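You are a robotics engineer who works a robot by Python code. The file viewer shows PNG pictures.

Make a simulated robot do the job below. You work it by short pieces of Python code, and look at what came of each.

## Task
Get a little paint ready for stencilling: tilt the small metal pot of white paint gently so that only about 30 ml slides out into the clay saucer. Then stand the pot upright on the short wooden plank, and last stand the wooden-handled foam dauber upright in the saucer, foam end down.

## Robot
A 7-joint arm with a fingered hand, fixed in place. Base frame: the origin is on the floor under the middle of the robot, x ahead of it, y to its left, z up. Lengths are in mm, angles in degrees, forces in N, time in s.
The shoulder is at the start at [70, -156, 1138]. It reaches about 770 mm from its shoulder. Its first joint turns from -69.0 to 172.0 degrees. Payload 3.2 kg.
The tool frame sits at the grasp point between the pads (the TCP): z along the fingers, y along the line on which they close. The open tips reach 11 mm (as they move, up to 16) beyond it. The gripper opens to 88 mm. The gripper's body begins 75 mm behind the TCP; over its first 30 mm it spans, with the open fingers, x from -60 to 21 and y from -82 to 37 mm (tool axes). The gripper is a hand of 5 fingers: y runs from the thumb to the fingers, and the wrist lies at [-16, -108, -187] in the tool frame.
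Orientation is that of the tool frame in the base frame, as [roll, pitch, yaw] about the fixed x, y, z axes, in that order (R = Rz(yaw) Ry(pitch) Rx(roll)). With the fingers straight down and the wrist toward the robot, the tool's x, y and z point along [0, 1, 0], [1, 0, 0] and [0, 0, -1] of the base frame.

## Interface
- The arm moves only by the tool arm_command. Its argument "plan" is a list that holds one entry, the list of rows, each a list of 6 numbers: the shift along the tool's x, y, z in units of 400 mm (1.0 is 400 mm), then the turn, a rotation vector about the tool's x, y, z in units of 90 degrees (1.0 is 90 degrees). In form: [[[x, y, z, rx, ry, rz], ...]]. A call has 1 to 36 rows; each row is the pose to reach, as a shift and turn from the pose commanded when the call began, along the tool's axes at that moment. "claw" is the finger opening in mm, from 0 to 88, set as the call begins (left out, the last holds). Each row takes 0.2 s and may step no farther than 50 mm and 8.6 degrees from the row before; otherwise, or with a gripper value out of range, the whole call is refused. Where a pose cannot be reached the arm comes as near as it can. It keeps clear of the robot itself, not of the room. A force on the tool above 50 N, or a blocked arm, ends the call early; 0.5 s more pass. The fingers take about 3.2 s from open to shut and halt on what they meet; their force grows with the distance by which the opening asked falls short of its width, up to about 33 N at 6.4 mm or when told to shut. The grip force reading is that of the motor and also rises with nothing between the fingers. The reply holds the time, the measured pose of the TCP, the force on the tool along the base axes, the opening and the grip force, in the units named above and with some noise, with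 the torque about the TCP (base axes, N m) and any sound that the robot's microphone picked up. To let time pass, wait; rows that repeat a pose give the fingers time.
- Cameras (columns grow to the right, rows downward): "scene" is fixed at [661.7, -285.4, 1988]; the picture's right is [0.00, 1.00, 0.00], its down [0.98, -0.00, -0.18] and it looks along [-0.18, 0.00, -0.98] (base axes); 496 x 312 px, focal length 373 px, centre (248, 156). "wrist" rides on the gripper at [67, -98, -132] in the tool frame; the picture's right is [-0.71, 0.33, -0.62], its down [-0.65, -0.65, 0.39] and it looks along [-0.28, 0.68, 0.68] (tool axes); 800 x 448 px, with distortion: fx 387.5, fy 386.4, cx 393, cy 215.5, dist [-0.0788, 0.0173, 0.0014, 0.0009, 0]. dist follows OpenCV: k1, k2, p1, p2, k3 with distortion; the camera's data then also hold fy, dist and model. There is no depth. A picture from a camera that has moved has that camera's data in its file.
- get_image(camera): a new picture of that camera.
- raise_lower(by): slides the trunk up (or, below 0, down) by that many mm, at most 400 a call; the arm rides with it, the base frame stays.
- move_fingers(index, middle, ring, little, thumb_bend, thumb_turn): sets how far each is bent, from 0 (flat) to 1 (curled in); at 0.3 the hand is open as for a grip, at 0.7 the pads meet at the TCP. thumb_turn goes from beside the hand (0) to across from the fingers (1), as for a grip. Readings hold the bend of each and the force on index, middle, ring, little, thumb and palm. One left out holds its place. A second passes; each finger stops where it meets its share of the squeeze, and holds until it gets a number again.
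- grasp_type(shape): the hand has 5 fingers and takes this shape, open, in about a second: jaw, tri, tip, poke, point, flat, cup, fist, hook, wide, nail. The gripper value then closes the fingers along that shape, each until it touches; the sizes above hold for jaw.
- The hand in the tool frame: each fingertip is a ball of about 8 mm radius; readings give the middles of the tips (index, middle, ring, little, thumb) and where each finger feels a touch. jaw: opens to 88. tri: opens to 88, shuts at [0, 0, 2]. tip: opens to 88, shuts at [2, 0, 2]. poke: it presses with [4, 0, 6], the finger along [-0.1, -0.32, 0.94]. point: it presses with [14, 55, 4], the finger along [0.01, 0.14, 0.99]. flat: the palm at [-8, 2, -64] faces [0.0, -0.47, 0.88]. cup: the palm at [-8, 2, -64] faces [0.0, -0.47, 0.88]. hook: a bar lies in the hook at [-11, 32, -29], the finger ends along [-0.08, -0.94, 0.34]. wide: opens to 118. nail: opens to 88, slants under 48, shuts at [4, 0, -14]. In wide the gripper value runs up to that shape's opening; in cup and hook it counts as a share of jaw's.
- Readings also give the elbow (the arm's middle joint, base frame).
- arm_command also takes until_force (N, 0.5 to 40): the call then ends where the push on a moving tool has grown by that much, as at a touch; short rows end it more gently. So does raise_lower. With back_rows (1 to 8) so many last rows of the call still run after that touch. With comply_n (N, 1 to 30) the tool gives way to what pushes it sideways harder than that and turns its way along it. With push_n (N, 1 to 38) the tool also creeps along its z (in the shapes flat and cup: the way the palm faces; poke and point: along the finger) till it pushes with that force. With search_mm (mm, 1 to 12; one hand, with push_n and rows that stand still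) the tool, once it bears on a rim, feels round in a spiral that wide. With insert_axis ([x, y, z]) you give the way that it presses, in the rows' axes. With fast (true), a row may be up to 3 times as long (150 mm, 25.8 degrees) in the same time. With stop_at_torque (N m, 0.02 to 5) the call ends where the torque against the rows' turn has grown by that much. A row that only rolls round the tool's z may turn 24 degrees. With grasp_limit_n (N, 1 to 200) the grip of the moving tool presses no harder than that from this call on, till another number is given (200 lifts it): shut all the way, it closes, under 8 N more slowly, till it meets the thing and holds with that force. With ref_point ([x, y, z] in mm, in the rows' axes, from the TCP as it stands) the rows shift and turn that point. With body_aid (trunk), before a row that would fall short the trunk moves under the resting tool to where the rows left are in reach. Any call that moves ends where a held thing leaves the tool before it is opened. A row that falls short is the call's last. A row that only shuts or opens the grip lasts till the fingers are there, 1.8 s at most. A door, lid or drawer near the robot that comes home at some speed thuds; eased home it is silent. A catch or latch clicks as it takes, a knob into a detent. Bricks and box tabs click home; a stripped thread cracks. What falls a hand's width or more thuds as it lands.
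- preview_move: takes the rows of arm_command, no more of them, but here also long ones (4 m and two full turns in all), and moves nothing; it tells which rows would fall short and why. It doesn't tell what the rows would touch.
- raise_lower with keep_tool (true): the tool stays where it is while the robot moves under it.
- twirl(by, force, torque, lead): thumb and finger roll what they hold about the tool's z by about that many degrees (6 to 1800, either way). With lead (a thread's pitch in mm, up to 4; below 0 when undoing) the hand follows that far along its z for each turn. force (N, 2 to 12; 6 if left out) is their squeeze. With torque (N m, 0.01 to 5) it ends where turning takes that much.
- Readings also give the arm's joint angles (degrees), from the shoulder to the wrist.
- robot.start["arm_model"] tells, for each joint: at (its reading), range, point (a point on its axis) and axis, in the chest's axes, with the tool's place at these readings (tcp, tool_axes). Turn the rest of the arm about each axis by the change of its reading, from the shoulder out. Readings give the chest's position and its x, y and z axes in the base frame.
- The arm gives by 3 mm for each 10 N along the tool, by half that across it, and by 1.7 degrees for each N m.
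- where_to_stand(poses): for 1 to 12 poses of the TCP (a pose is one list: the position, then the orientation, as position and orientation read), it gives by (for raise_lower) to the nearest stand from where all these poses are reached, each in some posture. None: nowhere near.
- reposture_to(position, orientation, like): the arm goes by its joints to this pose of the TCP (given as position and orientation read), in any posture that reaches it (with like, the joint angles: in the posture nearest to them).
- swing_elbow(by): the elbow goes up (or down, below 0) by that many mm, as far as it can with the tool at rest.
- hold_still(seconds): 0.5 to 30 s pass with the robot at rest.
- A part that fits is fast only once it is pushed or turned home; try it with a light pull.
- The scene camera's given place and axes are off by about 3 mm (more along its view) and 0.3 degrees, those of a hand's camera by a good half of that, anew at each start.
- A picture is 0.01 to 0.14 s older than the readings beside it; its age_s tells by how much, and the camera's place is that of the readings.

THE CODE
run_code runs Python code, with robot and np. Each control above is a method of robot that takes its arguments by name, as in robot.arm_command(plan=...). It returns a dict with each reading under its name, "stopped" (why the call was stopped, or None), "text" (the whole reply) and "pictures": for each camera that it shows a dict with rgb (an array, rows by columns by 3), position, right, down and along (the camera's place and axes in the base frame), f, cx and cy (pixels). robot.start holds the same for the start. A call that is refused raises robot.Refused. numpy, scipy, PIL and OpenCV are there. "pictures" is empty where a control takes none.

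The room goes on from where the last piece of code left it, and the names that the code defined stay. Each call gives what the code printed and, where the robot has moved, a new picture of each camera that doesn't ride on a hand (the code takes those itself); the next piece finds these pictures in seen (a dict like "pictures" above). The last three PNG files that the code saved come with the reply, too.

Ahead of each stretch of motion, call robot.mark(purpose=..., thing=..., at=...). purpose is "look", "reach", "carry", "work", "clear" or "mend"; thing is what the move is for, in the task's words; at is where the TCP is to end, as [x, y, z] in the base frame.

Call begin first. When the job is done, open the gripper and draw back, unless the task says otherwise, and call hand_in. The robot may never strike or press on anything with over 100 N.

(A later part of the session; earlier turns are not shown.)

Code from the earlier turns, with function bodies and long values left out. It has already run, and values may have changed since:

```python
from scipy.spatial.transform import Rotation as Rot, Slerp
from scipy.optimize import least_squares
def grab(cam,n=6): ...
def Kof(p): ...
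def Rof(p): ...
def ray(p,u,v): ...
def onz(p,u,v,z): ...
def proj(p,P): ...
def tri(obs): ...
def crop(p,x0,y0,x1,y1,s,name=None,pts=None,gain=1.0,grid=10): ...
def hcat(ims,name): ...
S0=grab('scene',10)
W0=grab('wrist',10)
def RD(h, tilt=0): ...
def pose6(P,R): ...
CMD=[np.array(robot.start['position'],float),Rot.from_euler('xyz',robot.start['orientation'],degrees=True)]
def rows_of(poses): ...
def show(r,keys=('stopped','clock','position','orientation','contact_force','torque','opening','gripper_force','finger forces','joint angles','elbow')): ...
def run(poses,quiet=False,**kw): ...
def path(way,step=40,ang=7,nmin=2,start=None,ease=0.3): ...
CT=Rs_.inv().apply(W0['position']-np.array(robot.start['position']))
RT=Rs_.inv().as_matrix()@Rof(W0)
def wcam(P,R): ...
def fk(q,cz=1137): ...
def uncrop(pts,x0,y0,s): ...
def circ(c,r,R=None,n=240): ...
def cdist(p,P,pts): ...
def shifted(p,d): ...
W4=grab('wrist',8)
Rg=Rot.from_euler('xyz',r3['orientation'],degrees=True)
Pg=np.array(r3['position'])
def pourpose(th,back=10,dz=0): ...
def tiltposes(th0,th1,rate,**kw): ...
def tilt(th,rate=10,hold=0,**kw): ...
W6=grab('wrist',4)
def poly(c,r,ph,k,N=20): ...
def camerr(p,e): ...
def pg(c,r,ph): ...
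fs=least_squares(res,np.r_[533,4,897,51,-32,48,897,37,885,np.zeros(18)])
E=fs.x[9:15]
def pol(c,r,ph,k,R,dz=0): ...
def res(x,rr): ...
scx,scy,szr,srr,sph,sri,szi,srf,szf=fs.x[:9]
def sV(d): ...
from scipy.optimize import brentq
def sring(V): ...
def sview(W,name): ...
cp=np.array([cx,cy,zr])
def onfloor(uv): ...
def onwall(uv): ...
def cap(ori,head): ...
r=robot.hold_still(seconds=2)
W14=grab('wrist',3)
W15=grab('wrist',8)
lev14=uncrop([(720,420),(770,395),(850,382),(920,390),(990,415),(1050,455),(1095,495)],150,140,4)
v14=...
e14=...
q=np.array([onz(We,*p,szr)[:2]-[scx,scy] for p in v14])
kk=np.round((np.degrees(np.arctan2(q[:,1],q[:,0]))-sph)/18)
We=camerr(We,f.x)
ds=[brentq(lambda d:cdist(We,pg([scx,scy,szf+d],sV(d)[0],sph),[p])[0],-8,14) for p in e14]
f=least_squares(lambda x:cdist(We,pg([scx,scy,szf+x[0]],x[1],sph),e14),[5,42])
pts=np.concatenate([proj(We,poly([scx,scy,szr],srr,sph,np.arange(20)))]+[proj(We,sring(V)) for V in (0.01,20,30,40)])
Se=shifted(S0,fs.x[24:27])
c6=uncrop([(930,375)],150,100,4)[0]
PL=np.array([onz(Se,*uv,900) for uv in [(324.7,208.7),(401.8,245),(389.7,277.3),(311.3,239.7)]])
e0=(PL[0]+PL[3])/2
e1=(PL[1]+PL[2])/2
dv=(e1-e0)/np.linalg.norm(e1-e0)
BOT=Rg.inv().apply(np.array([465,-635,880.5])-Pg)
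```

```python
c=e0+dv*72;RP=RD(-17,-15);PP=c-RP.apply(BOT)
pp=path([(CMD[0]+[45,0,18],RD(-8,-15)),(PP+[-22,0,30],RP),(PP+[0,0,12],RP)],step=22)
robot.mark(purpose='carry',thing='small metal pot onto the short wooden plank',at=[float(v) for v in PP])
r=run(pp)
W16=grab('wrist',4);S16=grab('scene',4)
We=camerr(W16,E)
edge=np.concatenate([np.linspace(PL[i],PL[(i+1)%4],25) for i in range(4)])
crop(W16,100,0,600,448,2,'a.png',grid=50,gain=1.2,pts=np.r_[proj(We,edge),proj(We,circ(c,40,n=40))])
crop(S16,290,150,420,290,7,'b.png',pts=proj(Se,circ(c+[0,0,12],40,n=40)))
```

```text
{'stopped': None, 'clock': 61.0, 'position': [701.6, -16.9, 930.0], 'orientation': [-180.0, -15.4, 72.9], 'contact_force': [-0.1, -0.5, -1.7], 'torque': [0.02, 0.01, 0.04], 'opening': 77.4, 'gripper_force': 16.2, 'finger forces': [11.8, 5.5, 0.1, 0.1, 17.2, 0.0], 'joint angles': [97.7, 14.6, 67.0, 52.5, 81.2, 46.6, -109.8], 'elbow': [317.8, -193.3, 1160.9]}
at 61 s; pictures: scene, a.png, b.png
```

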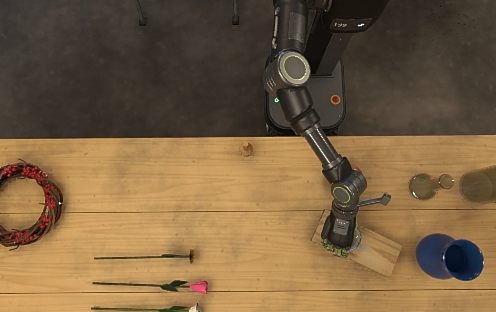

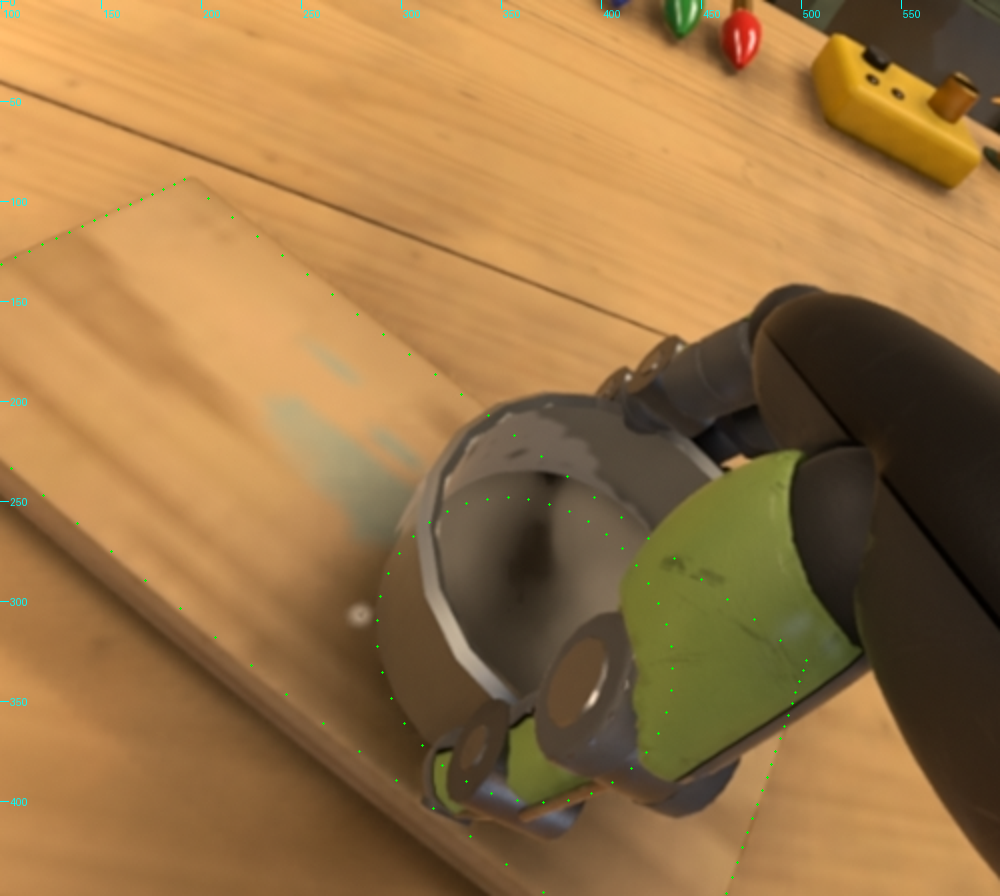

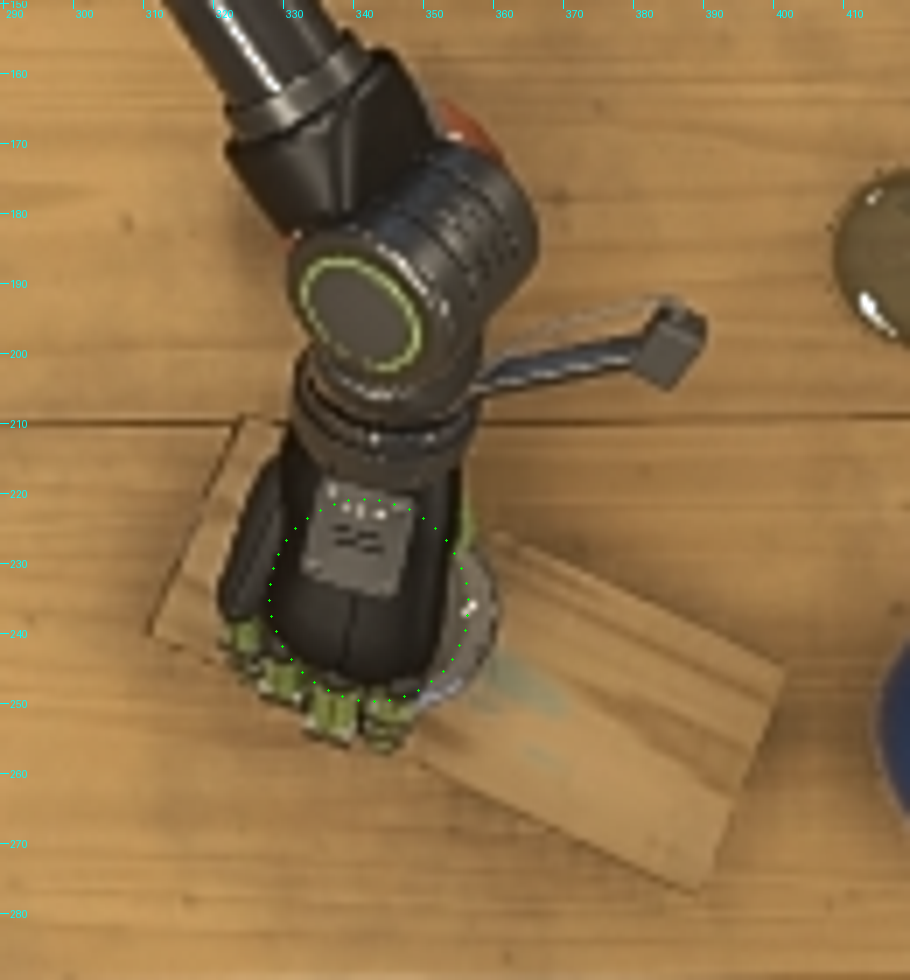

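```python
robot.mark(purpose='carry',thing='small metal pot onto the short wooden plank',at=[float(v) for v in PP])
P0=CMD[0].copy()
r=run([(P0-[0,0,d],RP) for d in (3,6,8,9.5,11,12,13,14,15,16,17)],until_force=3)
```

```text
clock: 63.2
position: [701.3, -16.6, 922.2]
orientation: [-179.9, -15.4, 72.8]
contact_force: [0.0, 0.5, 0.7]
torque: [0.04, 0.07, -0.02]
opening: 76.7
gripper_force: 16.0
shape: wide
bend: [0.34, 0.39, 0.43, 0.44, 0.34, 0.98]
finger forces: [12.4, 5.6, 0.0, 0.0, 17.6, 0.0]
fingertips: [[9.5, 46.3, 0.2], [-10.1, 42.6, 3.7], [-27.1, 38.0, 0.2], [-43.7, 37.1, -14.2], [0.6, -48.8, 1.9]]
touch: [[7.7, 34.0, -17.6], [-9.9, 36.4, 4.0], -, -, [2.3, -41.0, -18.1]]
joint angles: [96.9, 14.3, 66.7, 52.0, 80.9, 46.0, -109.5]
elbow: [316.2, -192.4, 1155.1]
joints allow a turn about the tool's z of: [30.0, -30.0]
trunk travel left (down, up): [-763.0, 77.0]
chest position: [2.2, -1.1, 1137.2]
chest axes: [[1.0, 0.0, -0.0013], [0.0, 1.0, 0.0007], [0.0013, -0.0007, 1.0]]
stopped in row 6: the force on the tool changed by as much as was asked; the commanded pose now lies on the row's line, as far along as the tool got
at 63 s; pictures: scene
```

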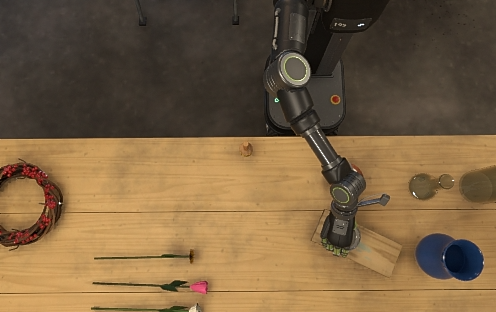

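```python
P0=CMD[0].copy();R0=CMD[1]
robot.mark(purpose='clear',thing='small metal pot on the short wooden plank',at=[float(v) for v in P0+[-10,-10,75]])
r=run([(P0,R0)],claw=104);print(r['fingertips'])
r=run(path([(P0+[0,0,40],R0),(P0+[-10,-10,75],R0)],step=24))
W17=grab('wrist',4)
crop(W17,100,0,600,448,2,'a.png',grid=50,gain=1.2)
print(tri([(Se,245.3,143.2),(camerr(W0,E),543,448.5)]),onz(Se,245.4,148.5,907))
```

```text
{'stopped': None, 'clock': 64.7, 'position': [701.4, -16.9, 922.1], 'orientation': [179.9, -15.3, 72.9], 'contact_force': [-0.2, 0.5, 0.3], 'torque': [0.01, 0.03, 0.01], 'opening': 105.1, 'gripper_force': 0.1, 'finger forces': [0.0, 0.0, 0.1, 0.1, 0.1, 0.0], 'joint angles': [96.9, 14.4, 66.6, 52.1, 80.7, 45.9, -109.3], 'elbow': [316.2, -192.4, 1155.1]}
[[9.0, 57.5, -5.3], [-10.2, 59.2, -0.4], [-27.3, 59.0, -4.8], [-46.5, 52.3, -24.5], [0.6, -61.1, -1.8]]
{'stopped': None, 'clock': 65.9, 'position': [690.2, -26.5, 998.4], 'orientation': [179.9, -15.3, 72.9], 'contact_force': [0.2, 0.6, 0.4], 'torque': [0.04, 0.01, 0.0], 'opening': 104.6, 'gripper_force': 0.2, 'finger forces': [0.0, 0.1, 0.0, 0.1, 0.0, 0.1], 'joint angles': [105.5, 19.3, 69.2, 58.8, 84.2, 53.1, -111.9], 'elbow': [307.7, -214.0, 1195.0]}
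(array([ 443.05, -291.93,  969.88]), [array([0.1, 0.1]), array([0.1, 0.2])]) [ 444.96 -292.24  907.  ]
at 66 s; pictures: scene, a.png
```

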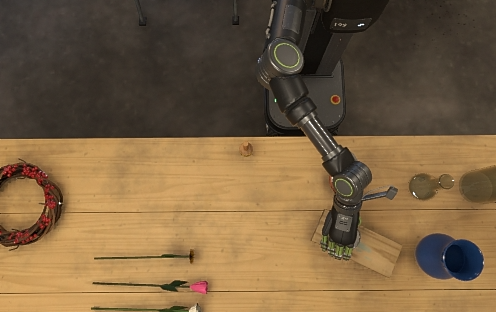

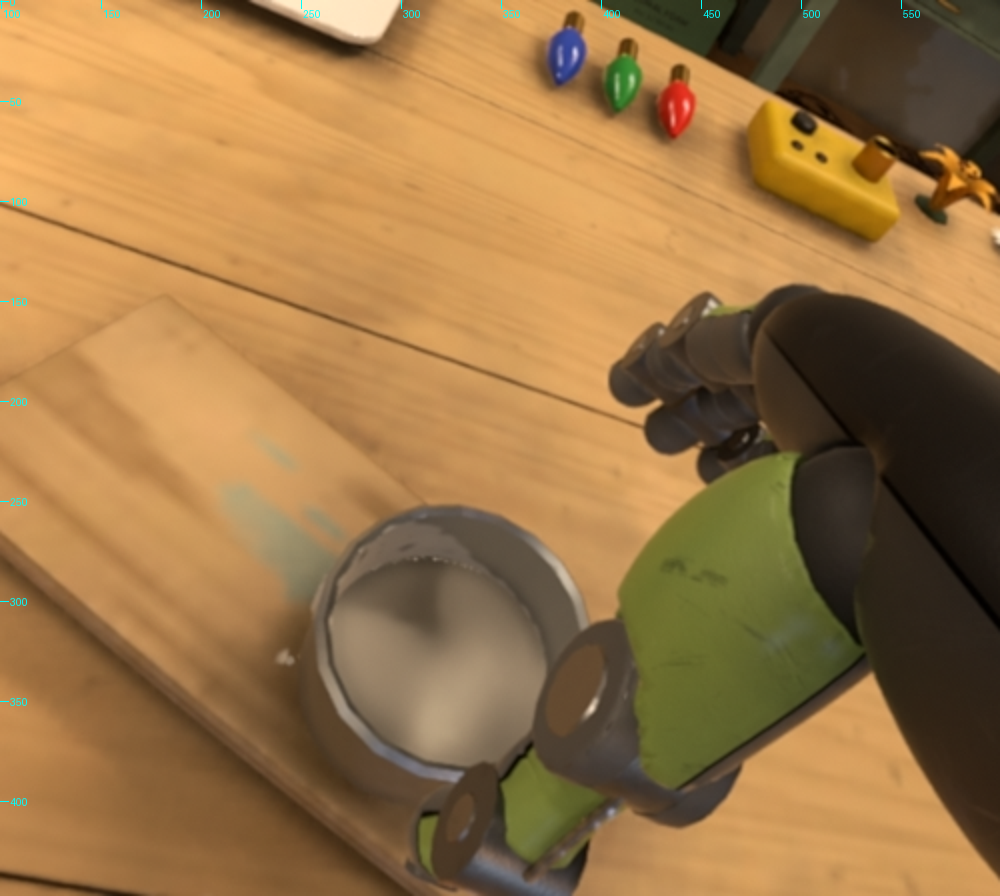

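```python
DB=np.array([444,-292.]);RDa=RD(-17,0)
pp=path([([560,-175,1030],RD(-17,-7)),([*DB,1005],RDa)],step=45)
t=robot.preview_move(plan=[rows_of(pp+[([*DB,950],RDa)])])['text'];print(len(pp),t)
if t.startswith('every'):
    robot.mark(purpose='reach',thing='wooden-handled foam dauber',at=[444,-292,952])
    r=run(pp,claw=52);print(r['fingertips']);r18=r
    W18=grab('wrist',8);S18=grab('scene',8)
    We=camerr(W18,E)
    crop(W18,200,200,450,448,4,'a.png',grid=20,gain=1.2,pts=np.r_[proj(We,circ([*DB,970],6.5,n=16)),proj(We,circ([*DB,907],20,n=30))])
    crop(S18,290,150,420,290,7,'b.png')
```

```text
11 every row is in reach
fingertips at the last pose, as now bent (base frame): [[503.0, -301.0, 959.0], [498.0, -320.0, 954.0], [493.0, -336.0, 958.0], [482.0, -353.0, 977.0], [387.0, -276.0, 955.0]]
{'stopped': None, 'clock': 69.3, 'position': [446.2, -292.2, 1009.6], 'orientation': [180.0, 0.2, 73.0], 'contact_force': [0.3, -0.2, -0.8], 'torque': [0.04, -0.02, 0.01], 'opening': 52.1, 'gripper_force': 0.1, 'finger forces': [0.0, 0.0, 0.1, 0.0, 0.0, 0.1], 'joint angles': [135.3, 97.2, 58.6, 127.2, 66.5, 79.2, -131.8], 'elbow': [75.5, -405.1, 1122.4]}
[[8.8, 34.1, 2.8], [-9.7, 33.4, 3.0], [-27.6, 34.5, 0.1], [-43.2, 33.4, -13.7], [-0.6, -33.9, 2.0]]
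at 69 s; pictures: scene, a.png, b.png
```

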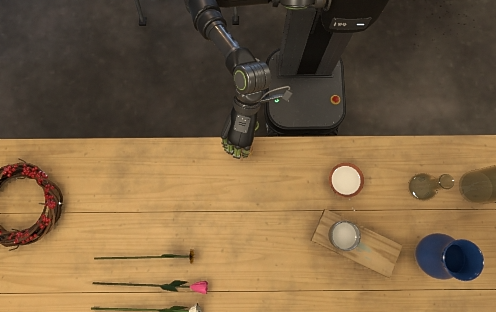

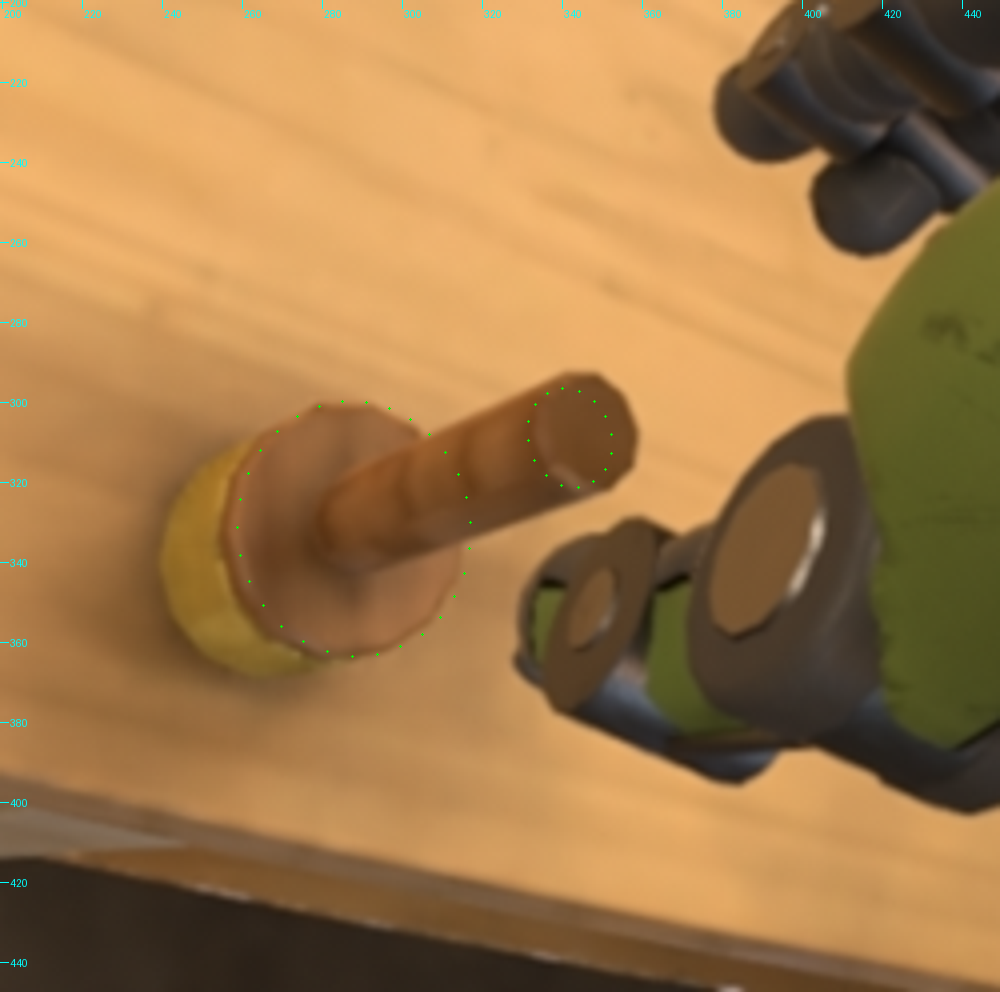

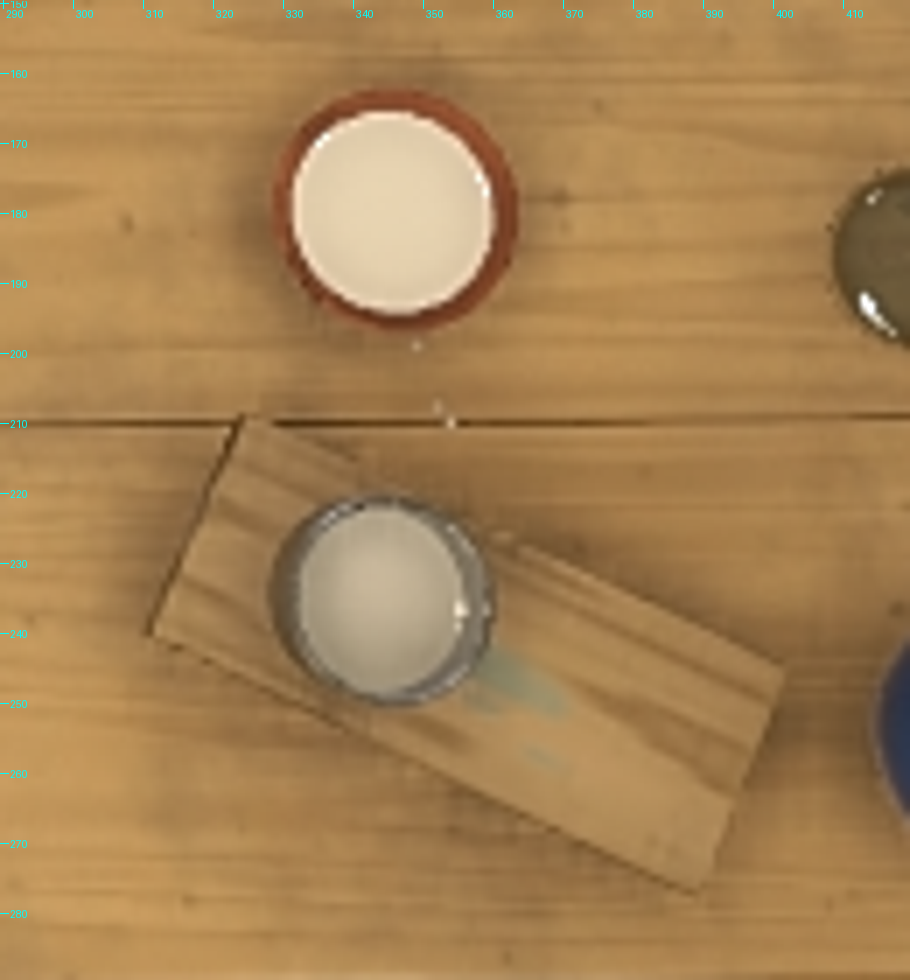

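```python
W19=grab('wrist',4)
def tcp_of(W):
    R=Rot.from_matrix(Rof(W)@RT.T);return W['position']-R.apply(CT),R
for W in (W18,W19):
    P,R=tcp_of(W);print(P,R.as_euler('xyz',degrees=True))
We=camerr(W18,E)
top=uncrop([(565,372),(600,374),(626,398),(638,435),(634,465),(612,490),(580,495),(548,470),(533,430),(540,392)],200,200,4)
disc=uncrop([(340,402),(385,410),(420,430),(290,415),(250,450),(229,520),(240,585),(280,635),(345,655),(410,640),(450,595),(462,550)],200,200,4)
foot=uncrop([(168,520),(161,570),(175,620),(210,658),(260,677),(300,672)],200,200,4)
def res(x):
    a,b,zt,rt,zd,rd,zb=x
    return np.r_[cdist(We,circ([a,b,zt],rt),top),cdist(We,circ([a,b,zd],rd),disc),cdist(We,circ([a,b,zb],rd),foot),(zb-881)/1,(proj(Se,[a,b,zt])[0]-[245.3,143.2]),(proj(Se,[a,b,zd])[0]-[245.4,148.5])]
f=least_squares(res,[444,-292,972,7,907,20,881]);print(f.x,f.fun.std())
P,R=tcp_of(W18);print(proj(We,P+R.apply(r18['fingertips'])), uncrop([(765,108),(865,200)],200,200,4))
```

```text
[ 447.12 -291.41 1007.7 ] [-179.88    0.21   73.15]
[ 447.12 -291.41 1007.7 ] [-179.88    0.21   73.15]
[ 442.63 -289.82  977.42    7.98  909.44   19.89  880.57] 0.48740794220006056
[[392.98 224.31]
 [417.12 247.63]
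 [444.18 264.92]
 [482.13 276.29]
 [356.26 349.88]] [[390.75 226.5 ]
 [415.75 249.5 ]]
at 69 s; pictures: none, as the robot has not moved
```

```python
DB=np.array([442.7,-290.0])
GD=np.r_[DB,956]-[2,0.5,1]
robot.mark(purpose='reach',thing='wooden-handled foam dauber',at=[442.7,-290,956])
r=run(path([(GD,RDa)],step=14),claw=36);print(r['fingertips'])
W20=grab('wrist',4);P,R=tcp_of(W20);print(P,R.inv().apply(np.r_[DB,956]-P))
We=camerr(W20,E)
crop(W20,230,160,480,410,4,'a.png',grid=20,gain=1.2,pts=np.r_[proj(We,circ([*DB,977.4],8,n=16)),proj(We,circ([*DB,909.4],20,n=30))])
```

```text
{'stopped': None, 'clock': 70.8, 'position': [441.9, -291.9, 958.6], 'orientation': [180.0, 0.2, 73.0], 'contact_force': [0.0, 0.1, 0.4], 'torque': [-0.02, 0.0, -0.01], 'opening': 42.4, 'gripper_force': 0.1, 'finger forces': [0.0, 0.1, 0.0, 0.1, 0.0, 0.0], 'joint angles': [130.7, 100.6, 53.5, 129.6, 59.0, 72.9, -129.5], 'elbow': [64.8, -403.0, 1111.0]}
[[9.3, 30.8, 3.3], [-9.9, 25.2, 3.1], [-26.3, 25.7, 0.6], [-44.2, 27.2, -12.0], [0.3, -27.1, 2.1]]
[ 442.26 -292.55  957.56] [ 2.58 -0.32  1.55]
at 71 s; pictures: scene, a.png
```

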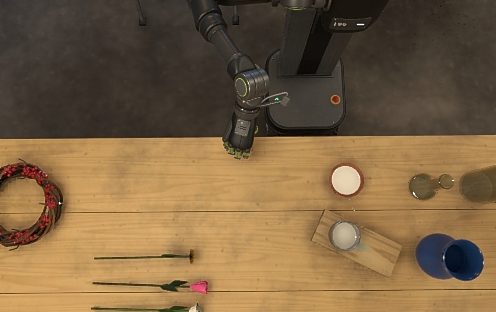

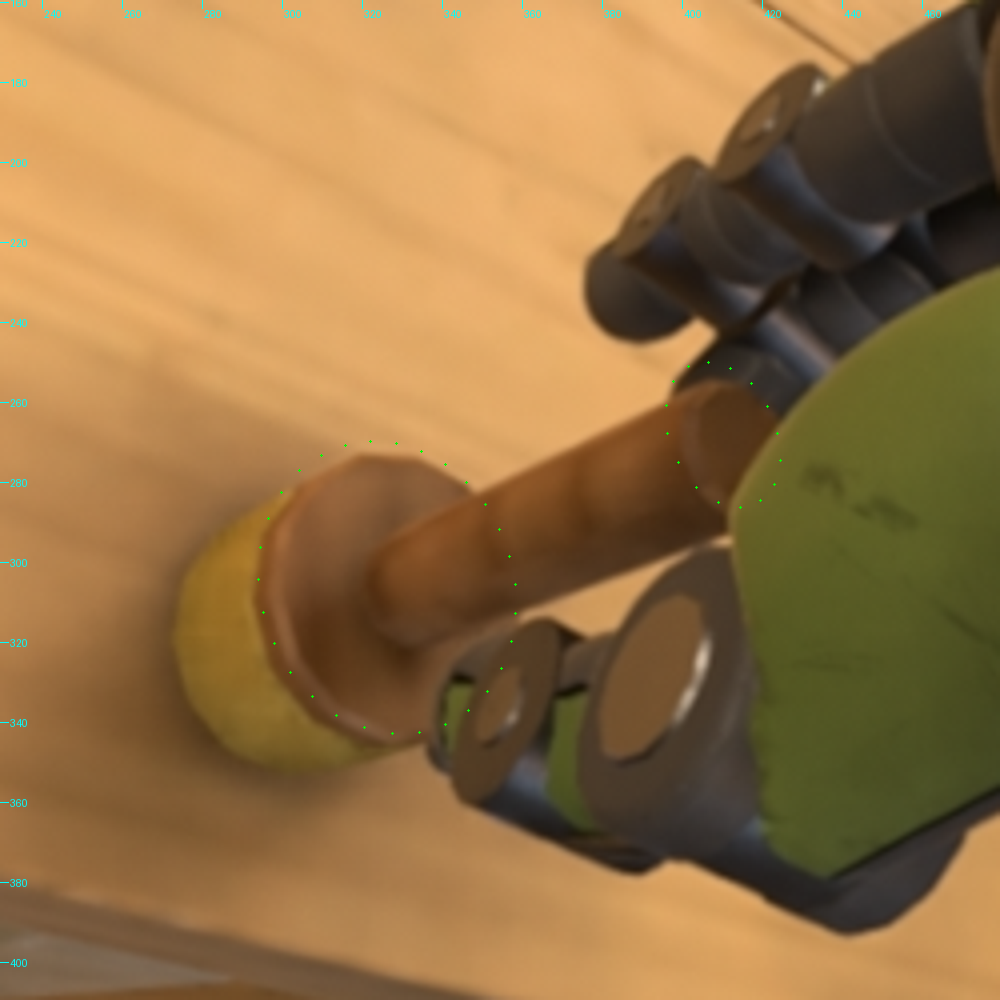

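```python
GD=GD+RDa.apply([1.8,-0.7,0])
r=run([(GD,RDa)],claw=0,grasp_limit_n=8);print(r['text']);r21=r
W21=grab('wrist',4)
We=camerr(W21,E)
crop(W21,230,160,480,410,4,'a.png',grid=20,gain=1.2,pts=np.r_[proj(We,circ([*DB,977.4],8,n=16)),proj(We,circ([*DB,909.4],20,n=30))])
```

```text
{'stopped': None, 'clock': 72.0, 'position': [440.8, -290.1, 958.3], 'orientation': [180.0, 0.2, 73.0], 'contact_force': [-0.1, -0.2, 0.4], 'torque': [0.02, -0.01, 0.02], 'opening': 22.0, 'gripper_force': 0.1, 'finger forces': [0.1, 0.1, 0.0, 0.0, 0.0, 0.1], 'joint angles': [130.7, 100.7, 53.5, 129.9, 58.8, 73.0, -129.3], 'elbow': [61.3, -401.2, 1109.5]}
clock: 72.0
position: [440.8, -290.1, 958.3]
orientation: [180.0, 0.2, 73.0]
contact_force: [-0.1, -0.2, 0.4]
torque: [0.02, -0.01, 0.02]
opening: 22.0
gripper_force: 0.1
shape: wide
bend: [0.6, 0.62, 0.62, 0.63, 0.61, 1.0]
finger forces: [0.1, 0.1, 0.0, 0.0, 0.0, 0.1]
fingertips: [[8.3, 18.3, 3.1], [-9.6, 17.3, 3.1], [-27.4, 16.6, -0.7], [-43.6, 19.3, -12.2], [-0.6, -19.9, 2.5]]
joint angles: [130.7, 100.7, 53.5, 129.9, 58.8, 73.0, -129.3]
elbow: [61.3, -401.2, 1109.5]
joints allow a turn about the tool's z of: [320.0, -30.0]
trunk travel left (down, up): [-763.0, 77.0]
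chest position: [-0.1, -2.2, 1138.4]
chest axes: [[1.0, 0.0, -0.0001], [0.0, 1.0, 0.0017], [0.0001, -0.0017, 1.0]]
at 72 s; pictures: scene, a.png
```

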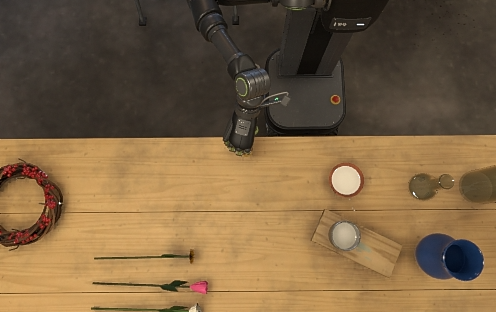

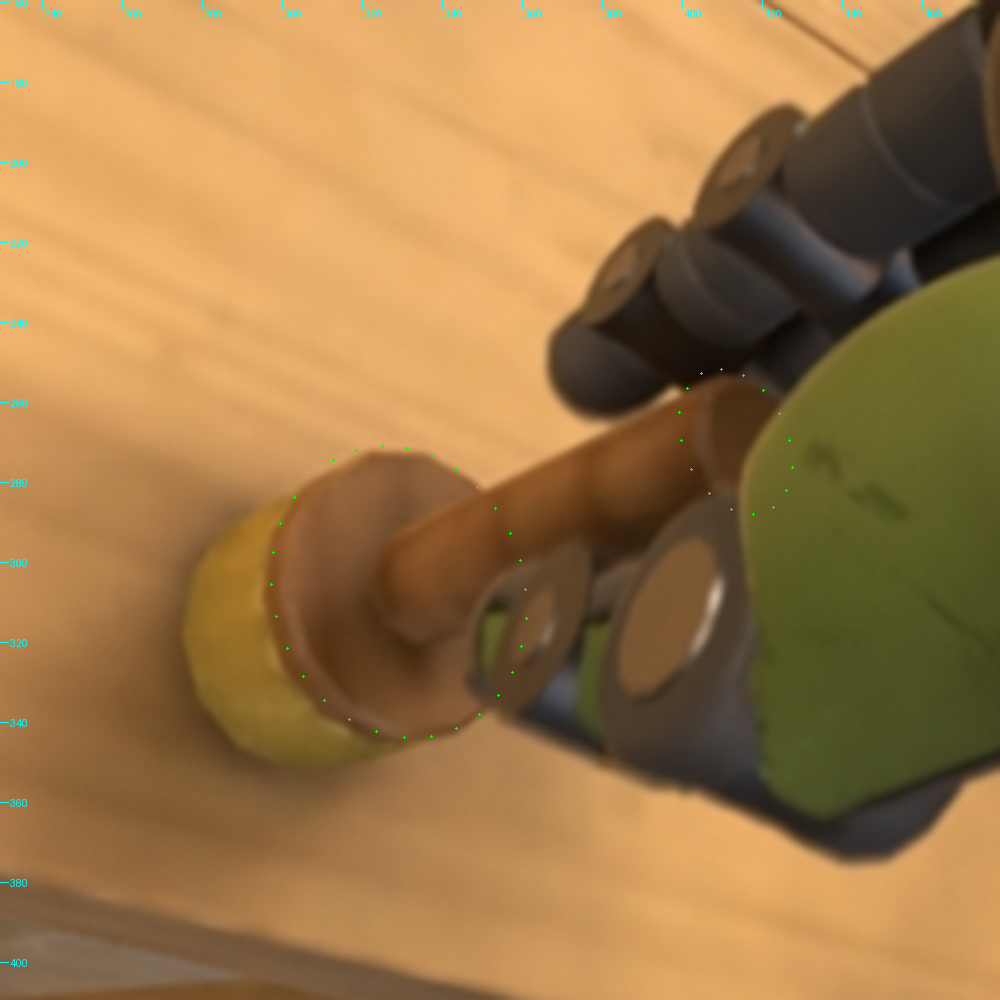

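```python
r=robot.hold_still(seconds=0.6);print(r['text']);r21=r
W21=grab('wrist',4)
We=camerr(W21,E)
crop(W21,230,160,480,410,4,'a.png',grid=20,gain=1.2,pts=np.r_[proj(We,circ([*DB,977.4],8,n=16)),proj(We,circ([*DB,909.4],20,n=30))])
```

```text
clock: 72.9
position: [440.9, -290.1, 958.3]
orientation: [180.0, 0.2, 73.0]
contact_force: [-0.7, -0.3, -0.5]
mean force: [-0.03, 0.0, 0.18]
torque: [-0.04, -0.04, -0.01]
opening: 5.4
gripper_force: 8.4
shape: wide
bend: [0.63, 0.71, 0.7, 0.71, 0.67, 1.0]
finger forces: [1.4, 0.3, 0.0, 0.0, 1.5, 0.1]
fingertips: [[9.0, 16.0, 2.1], [-10.1, 3.6, 4.1], [-27.2, 5.4, 1.6], [-43.3, 6.5, -11.4], [-0.3, -10.8, 1.5]]
touch: [[6.2, 10.2, 1.3], -, -, -, [2.6, -4.1, 1.9]]
joint angles: [130.7, 100.7, 53.5, 129.9, 58.8, 73.0, -129.3]
elbow: [61.3, -401.2, 1109.5]
trunk travel left (down, up): [-763.0, 77.0]
chest position: [-0.1, -2.2, 1138.4]
chest axes: [[1.0, 0.0, -0.0002], [0.0, 1.0, 0.0017], [0.0002, -0.0017, 1.0]]
at 73 s; pictures: scene, a.png
```

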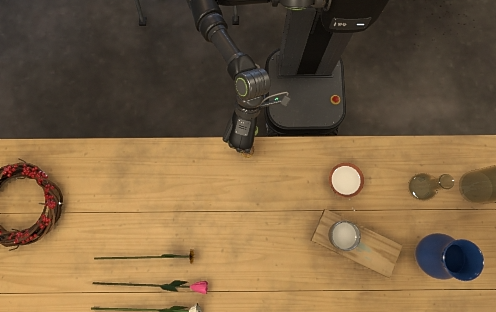

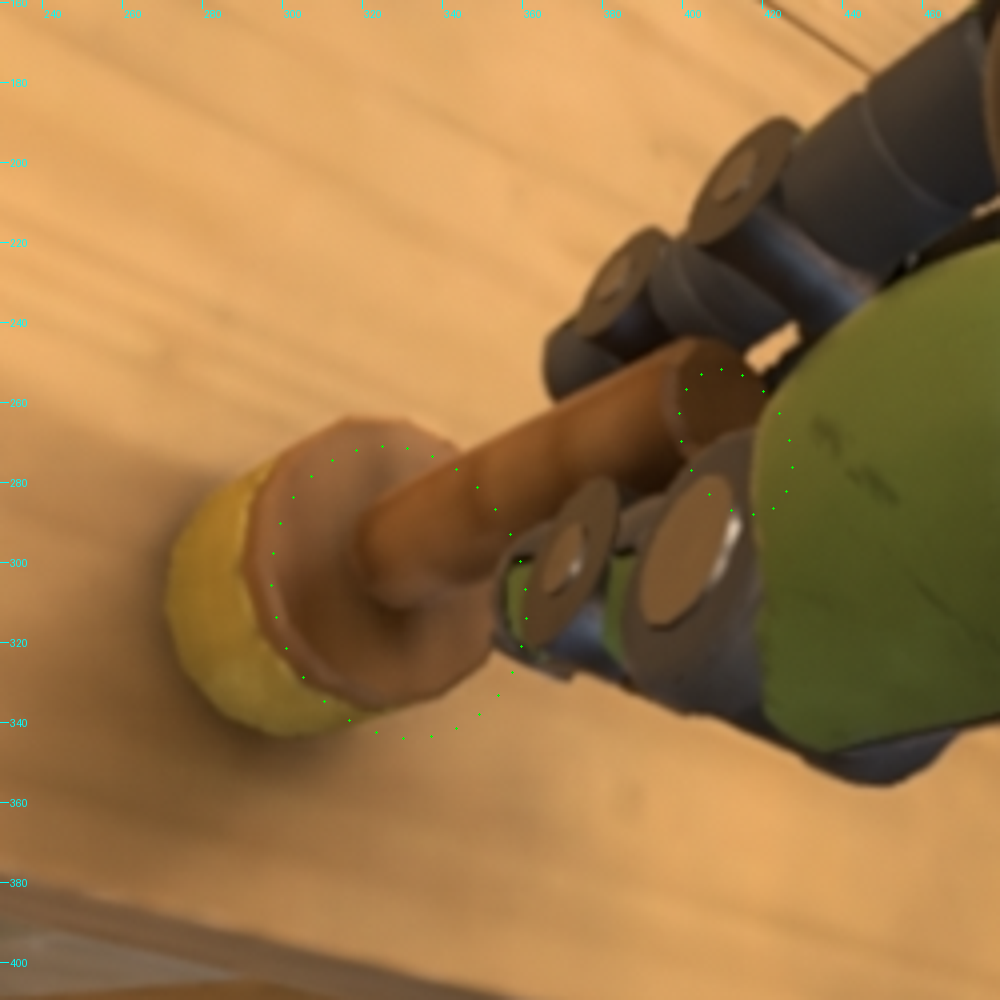

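```python
r=robot.hold_still(seconds=0.5);print(r['text']);r22=r
W22=grab('wrist',4)
We=camerr(W22,E)
crop(W22,230,160,480,410,4,'a.png',grid=20,gain=1.2,pts=np.r_[proj(We,circ([*DB,977.4],8,n=16)),proj(We,circ([*DB,909.4],20,n=30))])
```

```text
clock: 73.4
position: [440.9, -290.1, 958.2]
orientation: [180.0, 0.2, 73.0]
contact_force: [0.2, 0.6, 0.5]
mean force: [0.3, -0.15, -0.02]
torque: [-0.04, 0.02, 0.03]
opening: 9.3
gripper_force: 3.2
shape: wide
bend: [0.63, 0.71, 0.7, 0.71, 0.68, 1.0]
finger forces: [3.0, 0.3, 0.0, 0.0, 2.6, 0.0]
fingertips: [[8.6, 16.4, 1.4], [-10.1, 5.2, 2.1], [-26.8, 6.0, 0.6], [-44.6, 7.8, -12.0], [-0.1, -8.9, 1.1]]
touch: [[7.0, 12.6, 2.7], [-1.9, 5.0, 0.6], -, -, [1.8, -3.9, 2.0]]
joint angles: [130.7, 100.7, 53.5, 129.9, 58.8, 72.9, -129.3]
elbow: [61.3, -401.2, 1109.5]
trunk travel left (down, up): [-763.0, 77.0]
chest position: [-0.1, -2.2, 1138.4]
chest axes: [[1.0, 0.0, -0.0002], [0.0, 1.0, 0.0017], [0.0002, -0.0017, 1.0]]
at 73 s; pictures: scene, a.png
```

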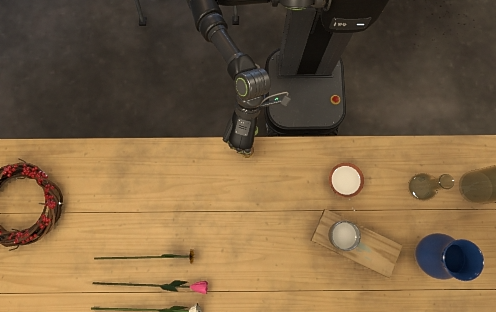

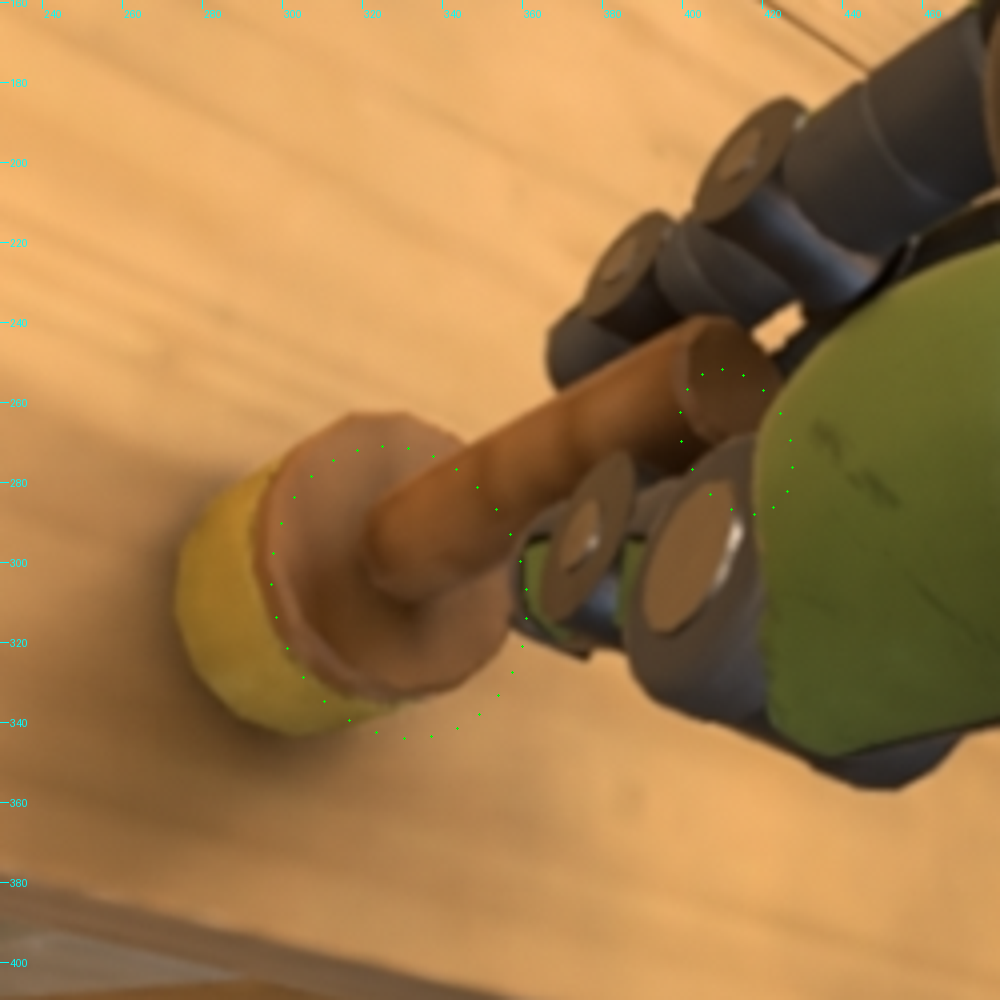

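```python
robot.mark(purpose='carry',thing='wooden-handled foam dauber',at=[532,0,962])
r=run(path([(GD+[0,0,22],RDa),(GD+[6,20,45],RDa)],step=14));print(r['text']);r23=r
W23=grab('wrist',4)
crop(W23,230,160,480,410,4,'a.png',grid=20,gain=1.2)
```

```text
{'stopped': None, 'clock': 75.2, 'position': [448.0, -267.4, 1003.5], 'orientation': [180.0, 0.2, 73.0], 'contact_force': [0.1, 0.6, 0.2], 'torque': [0.02, 0.01, -0.03], 'opening': 7.0, 'gripper_force': 3.7, 'finger forces': [3.1, 0.3, 0.0, 0.0, 3.0, 0.0], 'joint angles': [134.7, 93.9, 57.2, 129.3, 65.6, 78.7, -126.2], 'elbow': [86.4, -406.7, 1133.1]}
clock: 75.2
position: [448.0, -267.4, 1003.5]
orientation: [180.0, 0.2, 73.0]
contact_force: [0.1, 0.6, 0.2]
torque: [0.02, 0.01, -0.03]
opening: 7.0
gripper_force: 3.7
shape: wide
bend: [0.63, 0.71, 0.7, 0.71, 0.69, 1.0]
finger forces: [3.1, 0.3, 0.0, 0.0, 3.0, 0.0]
fingertips: [[8.6, 16.4, 1.4], [-10.0, 5.1, 2.6], [-26.8, 6.0, 0.6], [-44.5, 7.2, -12.0], [0.1, -8.3, 1.9]]
touch: [[6.9, 12.0, 2.5], -, -, -, [2.1, -3.0, 2.8]]
joint angles: [134.7, 93.9, 57.2, 129.3, 65.6, 78.7, -126.2]
elbow: [86.4, -406.7, 1133.1]
joints allow a turn about the tool's z of: [310.0, -30.0]
trunk travel left (down, up): [-763.0, 77.0]
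chest position: [-0.0, -2.2, 1138.4]
chest axes: [[1.0, 0.0, -0.0003], [0.0, 1.0, 0.0017], [0.0003, -0.0017, 1.0]]
at 75 s; pictures: scene, a.png
```

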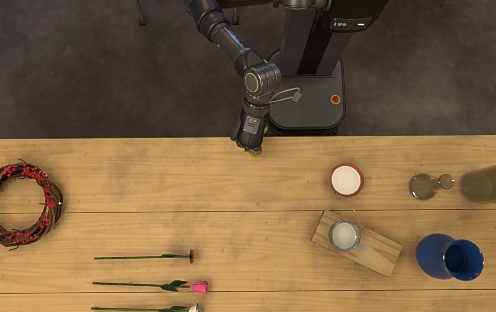

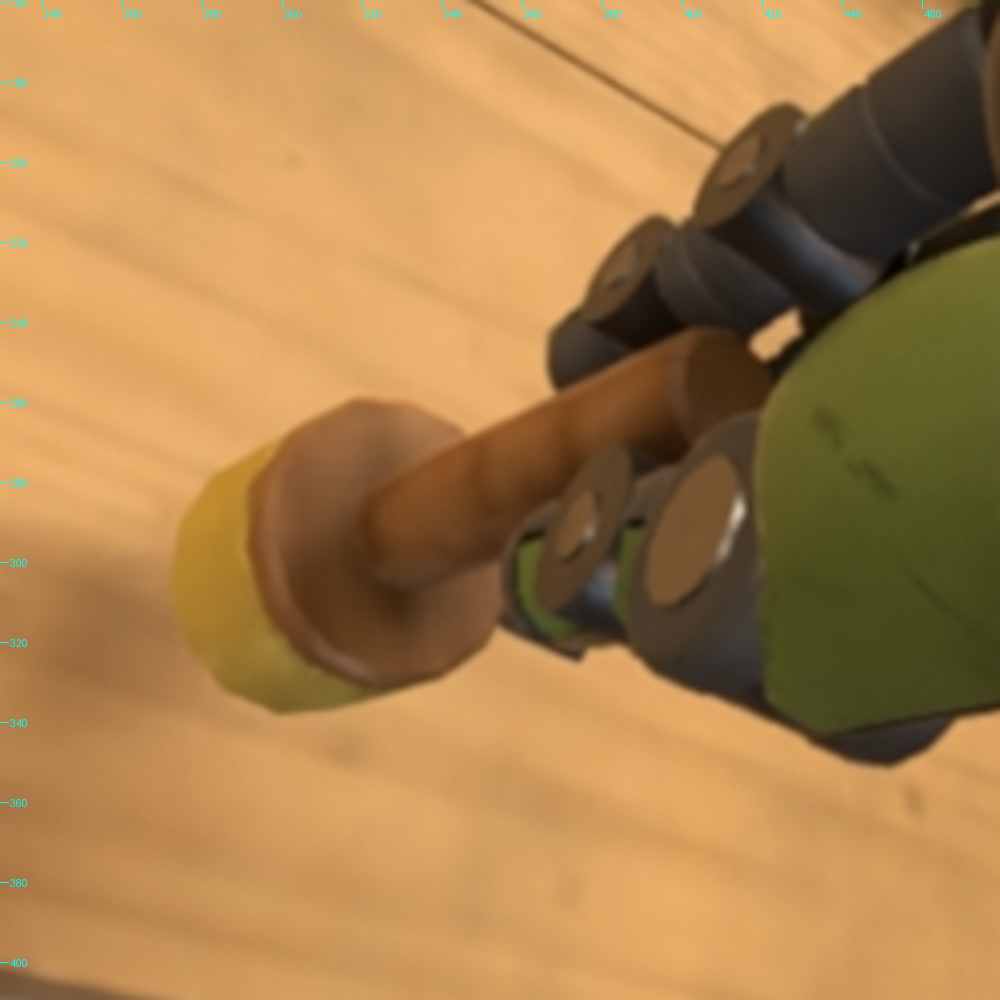

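```python
FT=np.array([6,6,77.5]);RS=RD(-5,0)
PS=np.array([536,4,885])-RS.apply(FT)
robot.mark(purpose='carry',thing='wooden-handled foam dauber into the saucer',at=[float(v) for v in PS])
r=run(path([(PS+[-8,-25,45],RD(-6,0)),(PS+[0,0,24],RS)],step=34,ease=.4));r24=r
W24=grab('wrist',4);P,R=tcp_of(W24);print(P,P+R.apply(FT))
We=camerr(W24,E)
crop(W24,170,180,450,430,4,'a.png',grid=20,gain=1.2,pts=np.r_[proj(We,circ(P+R.apply(FT),20,n=30)),proj(We,poly([scx,scy,szr],srr,sph,np.arange(20)))])
```

```text
{'stopped': None, 'clock': 78.9, 'position': [530.8, -2.1, 988.6], 'orientation': [179.9, 0.0, 85.1], 'contact_force': [0.5, 0.5, -0.7], 'torque': [-0.02, 0.01, 0.01], 'opening': 4.6, 'gripper_force': 3.7, 'finger forces': [3.1, 0.0, 0.0, 0.0, 3.0, 0.0], 'joint angles': [118.7, 32.3, 65.5, 105.4, 73.5, 67.3, -97.6], 'elbow': [271.7, -266.2, 1238.4]}
[531.03  -3.51 987.89] [537.7    1.86 910.4 ]
at 79 s; pictures: scene, a.png
```

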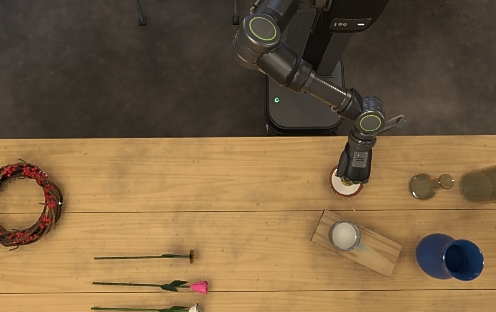

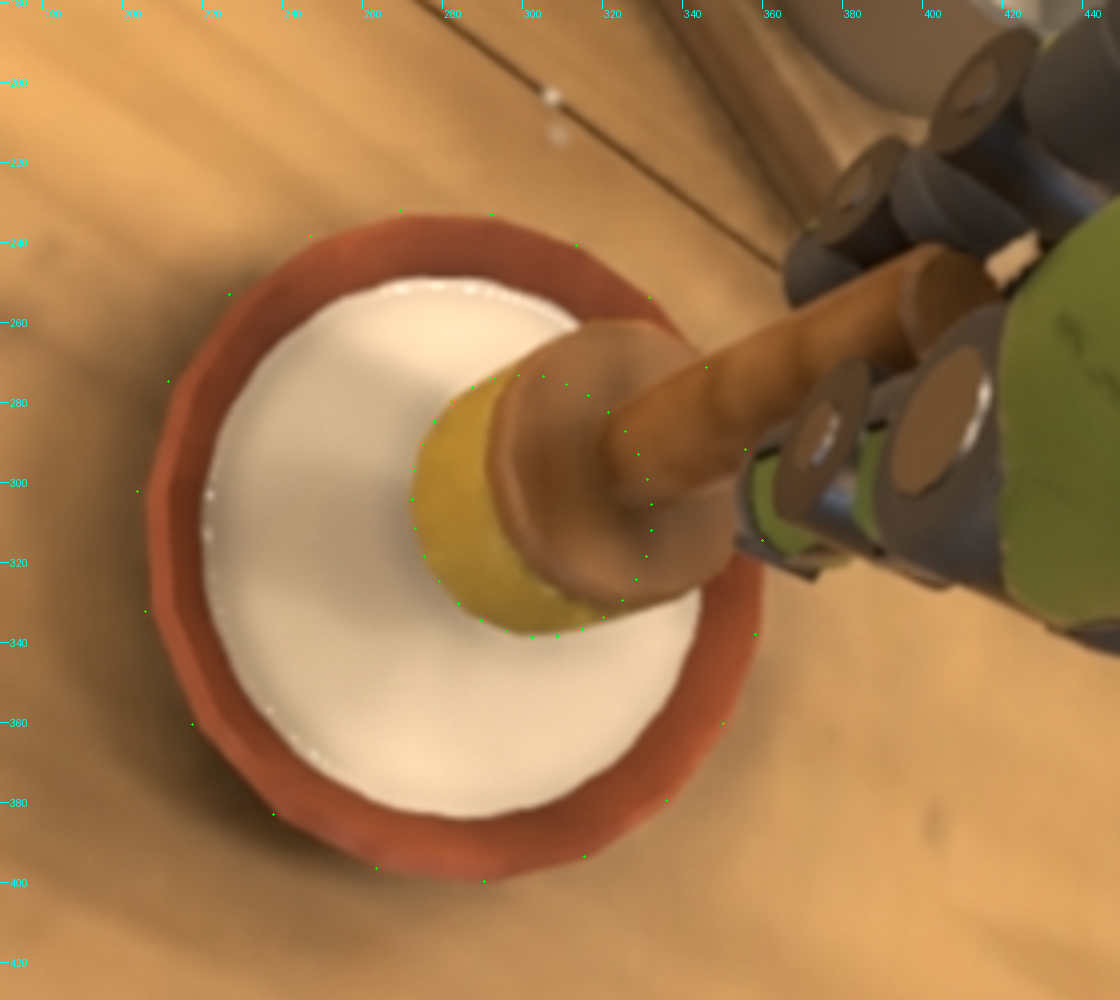

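```python
P0=CMD[0].copy()
r=run([(P0-[0,0,d],RS) for d in (3,7,11,15,18,20,21.5,23,24,25,26,27,28,29,30)],until_force=2)
W25=grab('wrist',4);P,R=tcp_of(W25);print(P,P+R.apply(FT))
We=camerr(W25,E)
crop(W25,170,180,450,430,4,'a.png',grid=20,gain=1.2,pts=np.r_[proj(We,circ(P+R.apply(FT),20,n=30)),proj(We,poly([scx,scy,szr],srr,sph,np.arange(20)))])
```

```text
clock: 82.0
position: [529.3, -2.5, 963.1]
orientation: [180.0, 0.0, 85.1]
contact_force: [0.1, -0.3, -0.5]
torque: [0.02, 0.01, -0.03]
opening: 4.6
gripper_force: 3.4
shape: wide
bend: [0.62, 0.71, 0.7, 0.71, 0.69, 1.0]
finger forces: [2.3, 0.1, 0.0, 0.1, 2.4, 0.0]
fingertips: [[8.5, 16.8, 2.5], [-10.2, 2.9, 3.7], [-26.8, 6.0, 0.6], [-44.5, 7.2, -12.0], [0.7, -9.1, 3.1]]
touch: [[7.0, 12.7, 3.0], -, -, -, [3.7, -2.8, 3.7]]
joint angles: [116.8, 31.8, 63.3, 106.1, 70.2, 65.3, -94.7]
elbow: [277.6, -263.3, 1228.7]
joints allow a turn about the tool's z of: [100.0, -50.0]
trunk travel left (down, up): [-764.0, 76.0]
chest position: [1.0, -2.9, 1139.3]
chest axes: [[1.0, 0.0, -0.0008], [0.0, 1.0, 0.0009], [0.0008, -0.0009, 1.0]]
stopped in row 13: the force on the tool changed by as much as was asked; the commanded pose now lies on the row's line, as far along as the tool got
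[528.42  -2.87 961.65] [535.06   2.48 884.16]
at 82 s; pictures: scene, a.png
```

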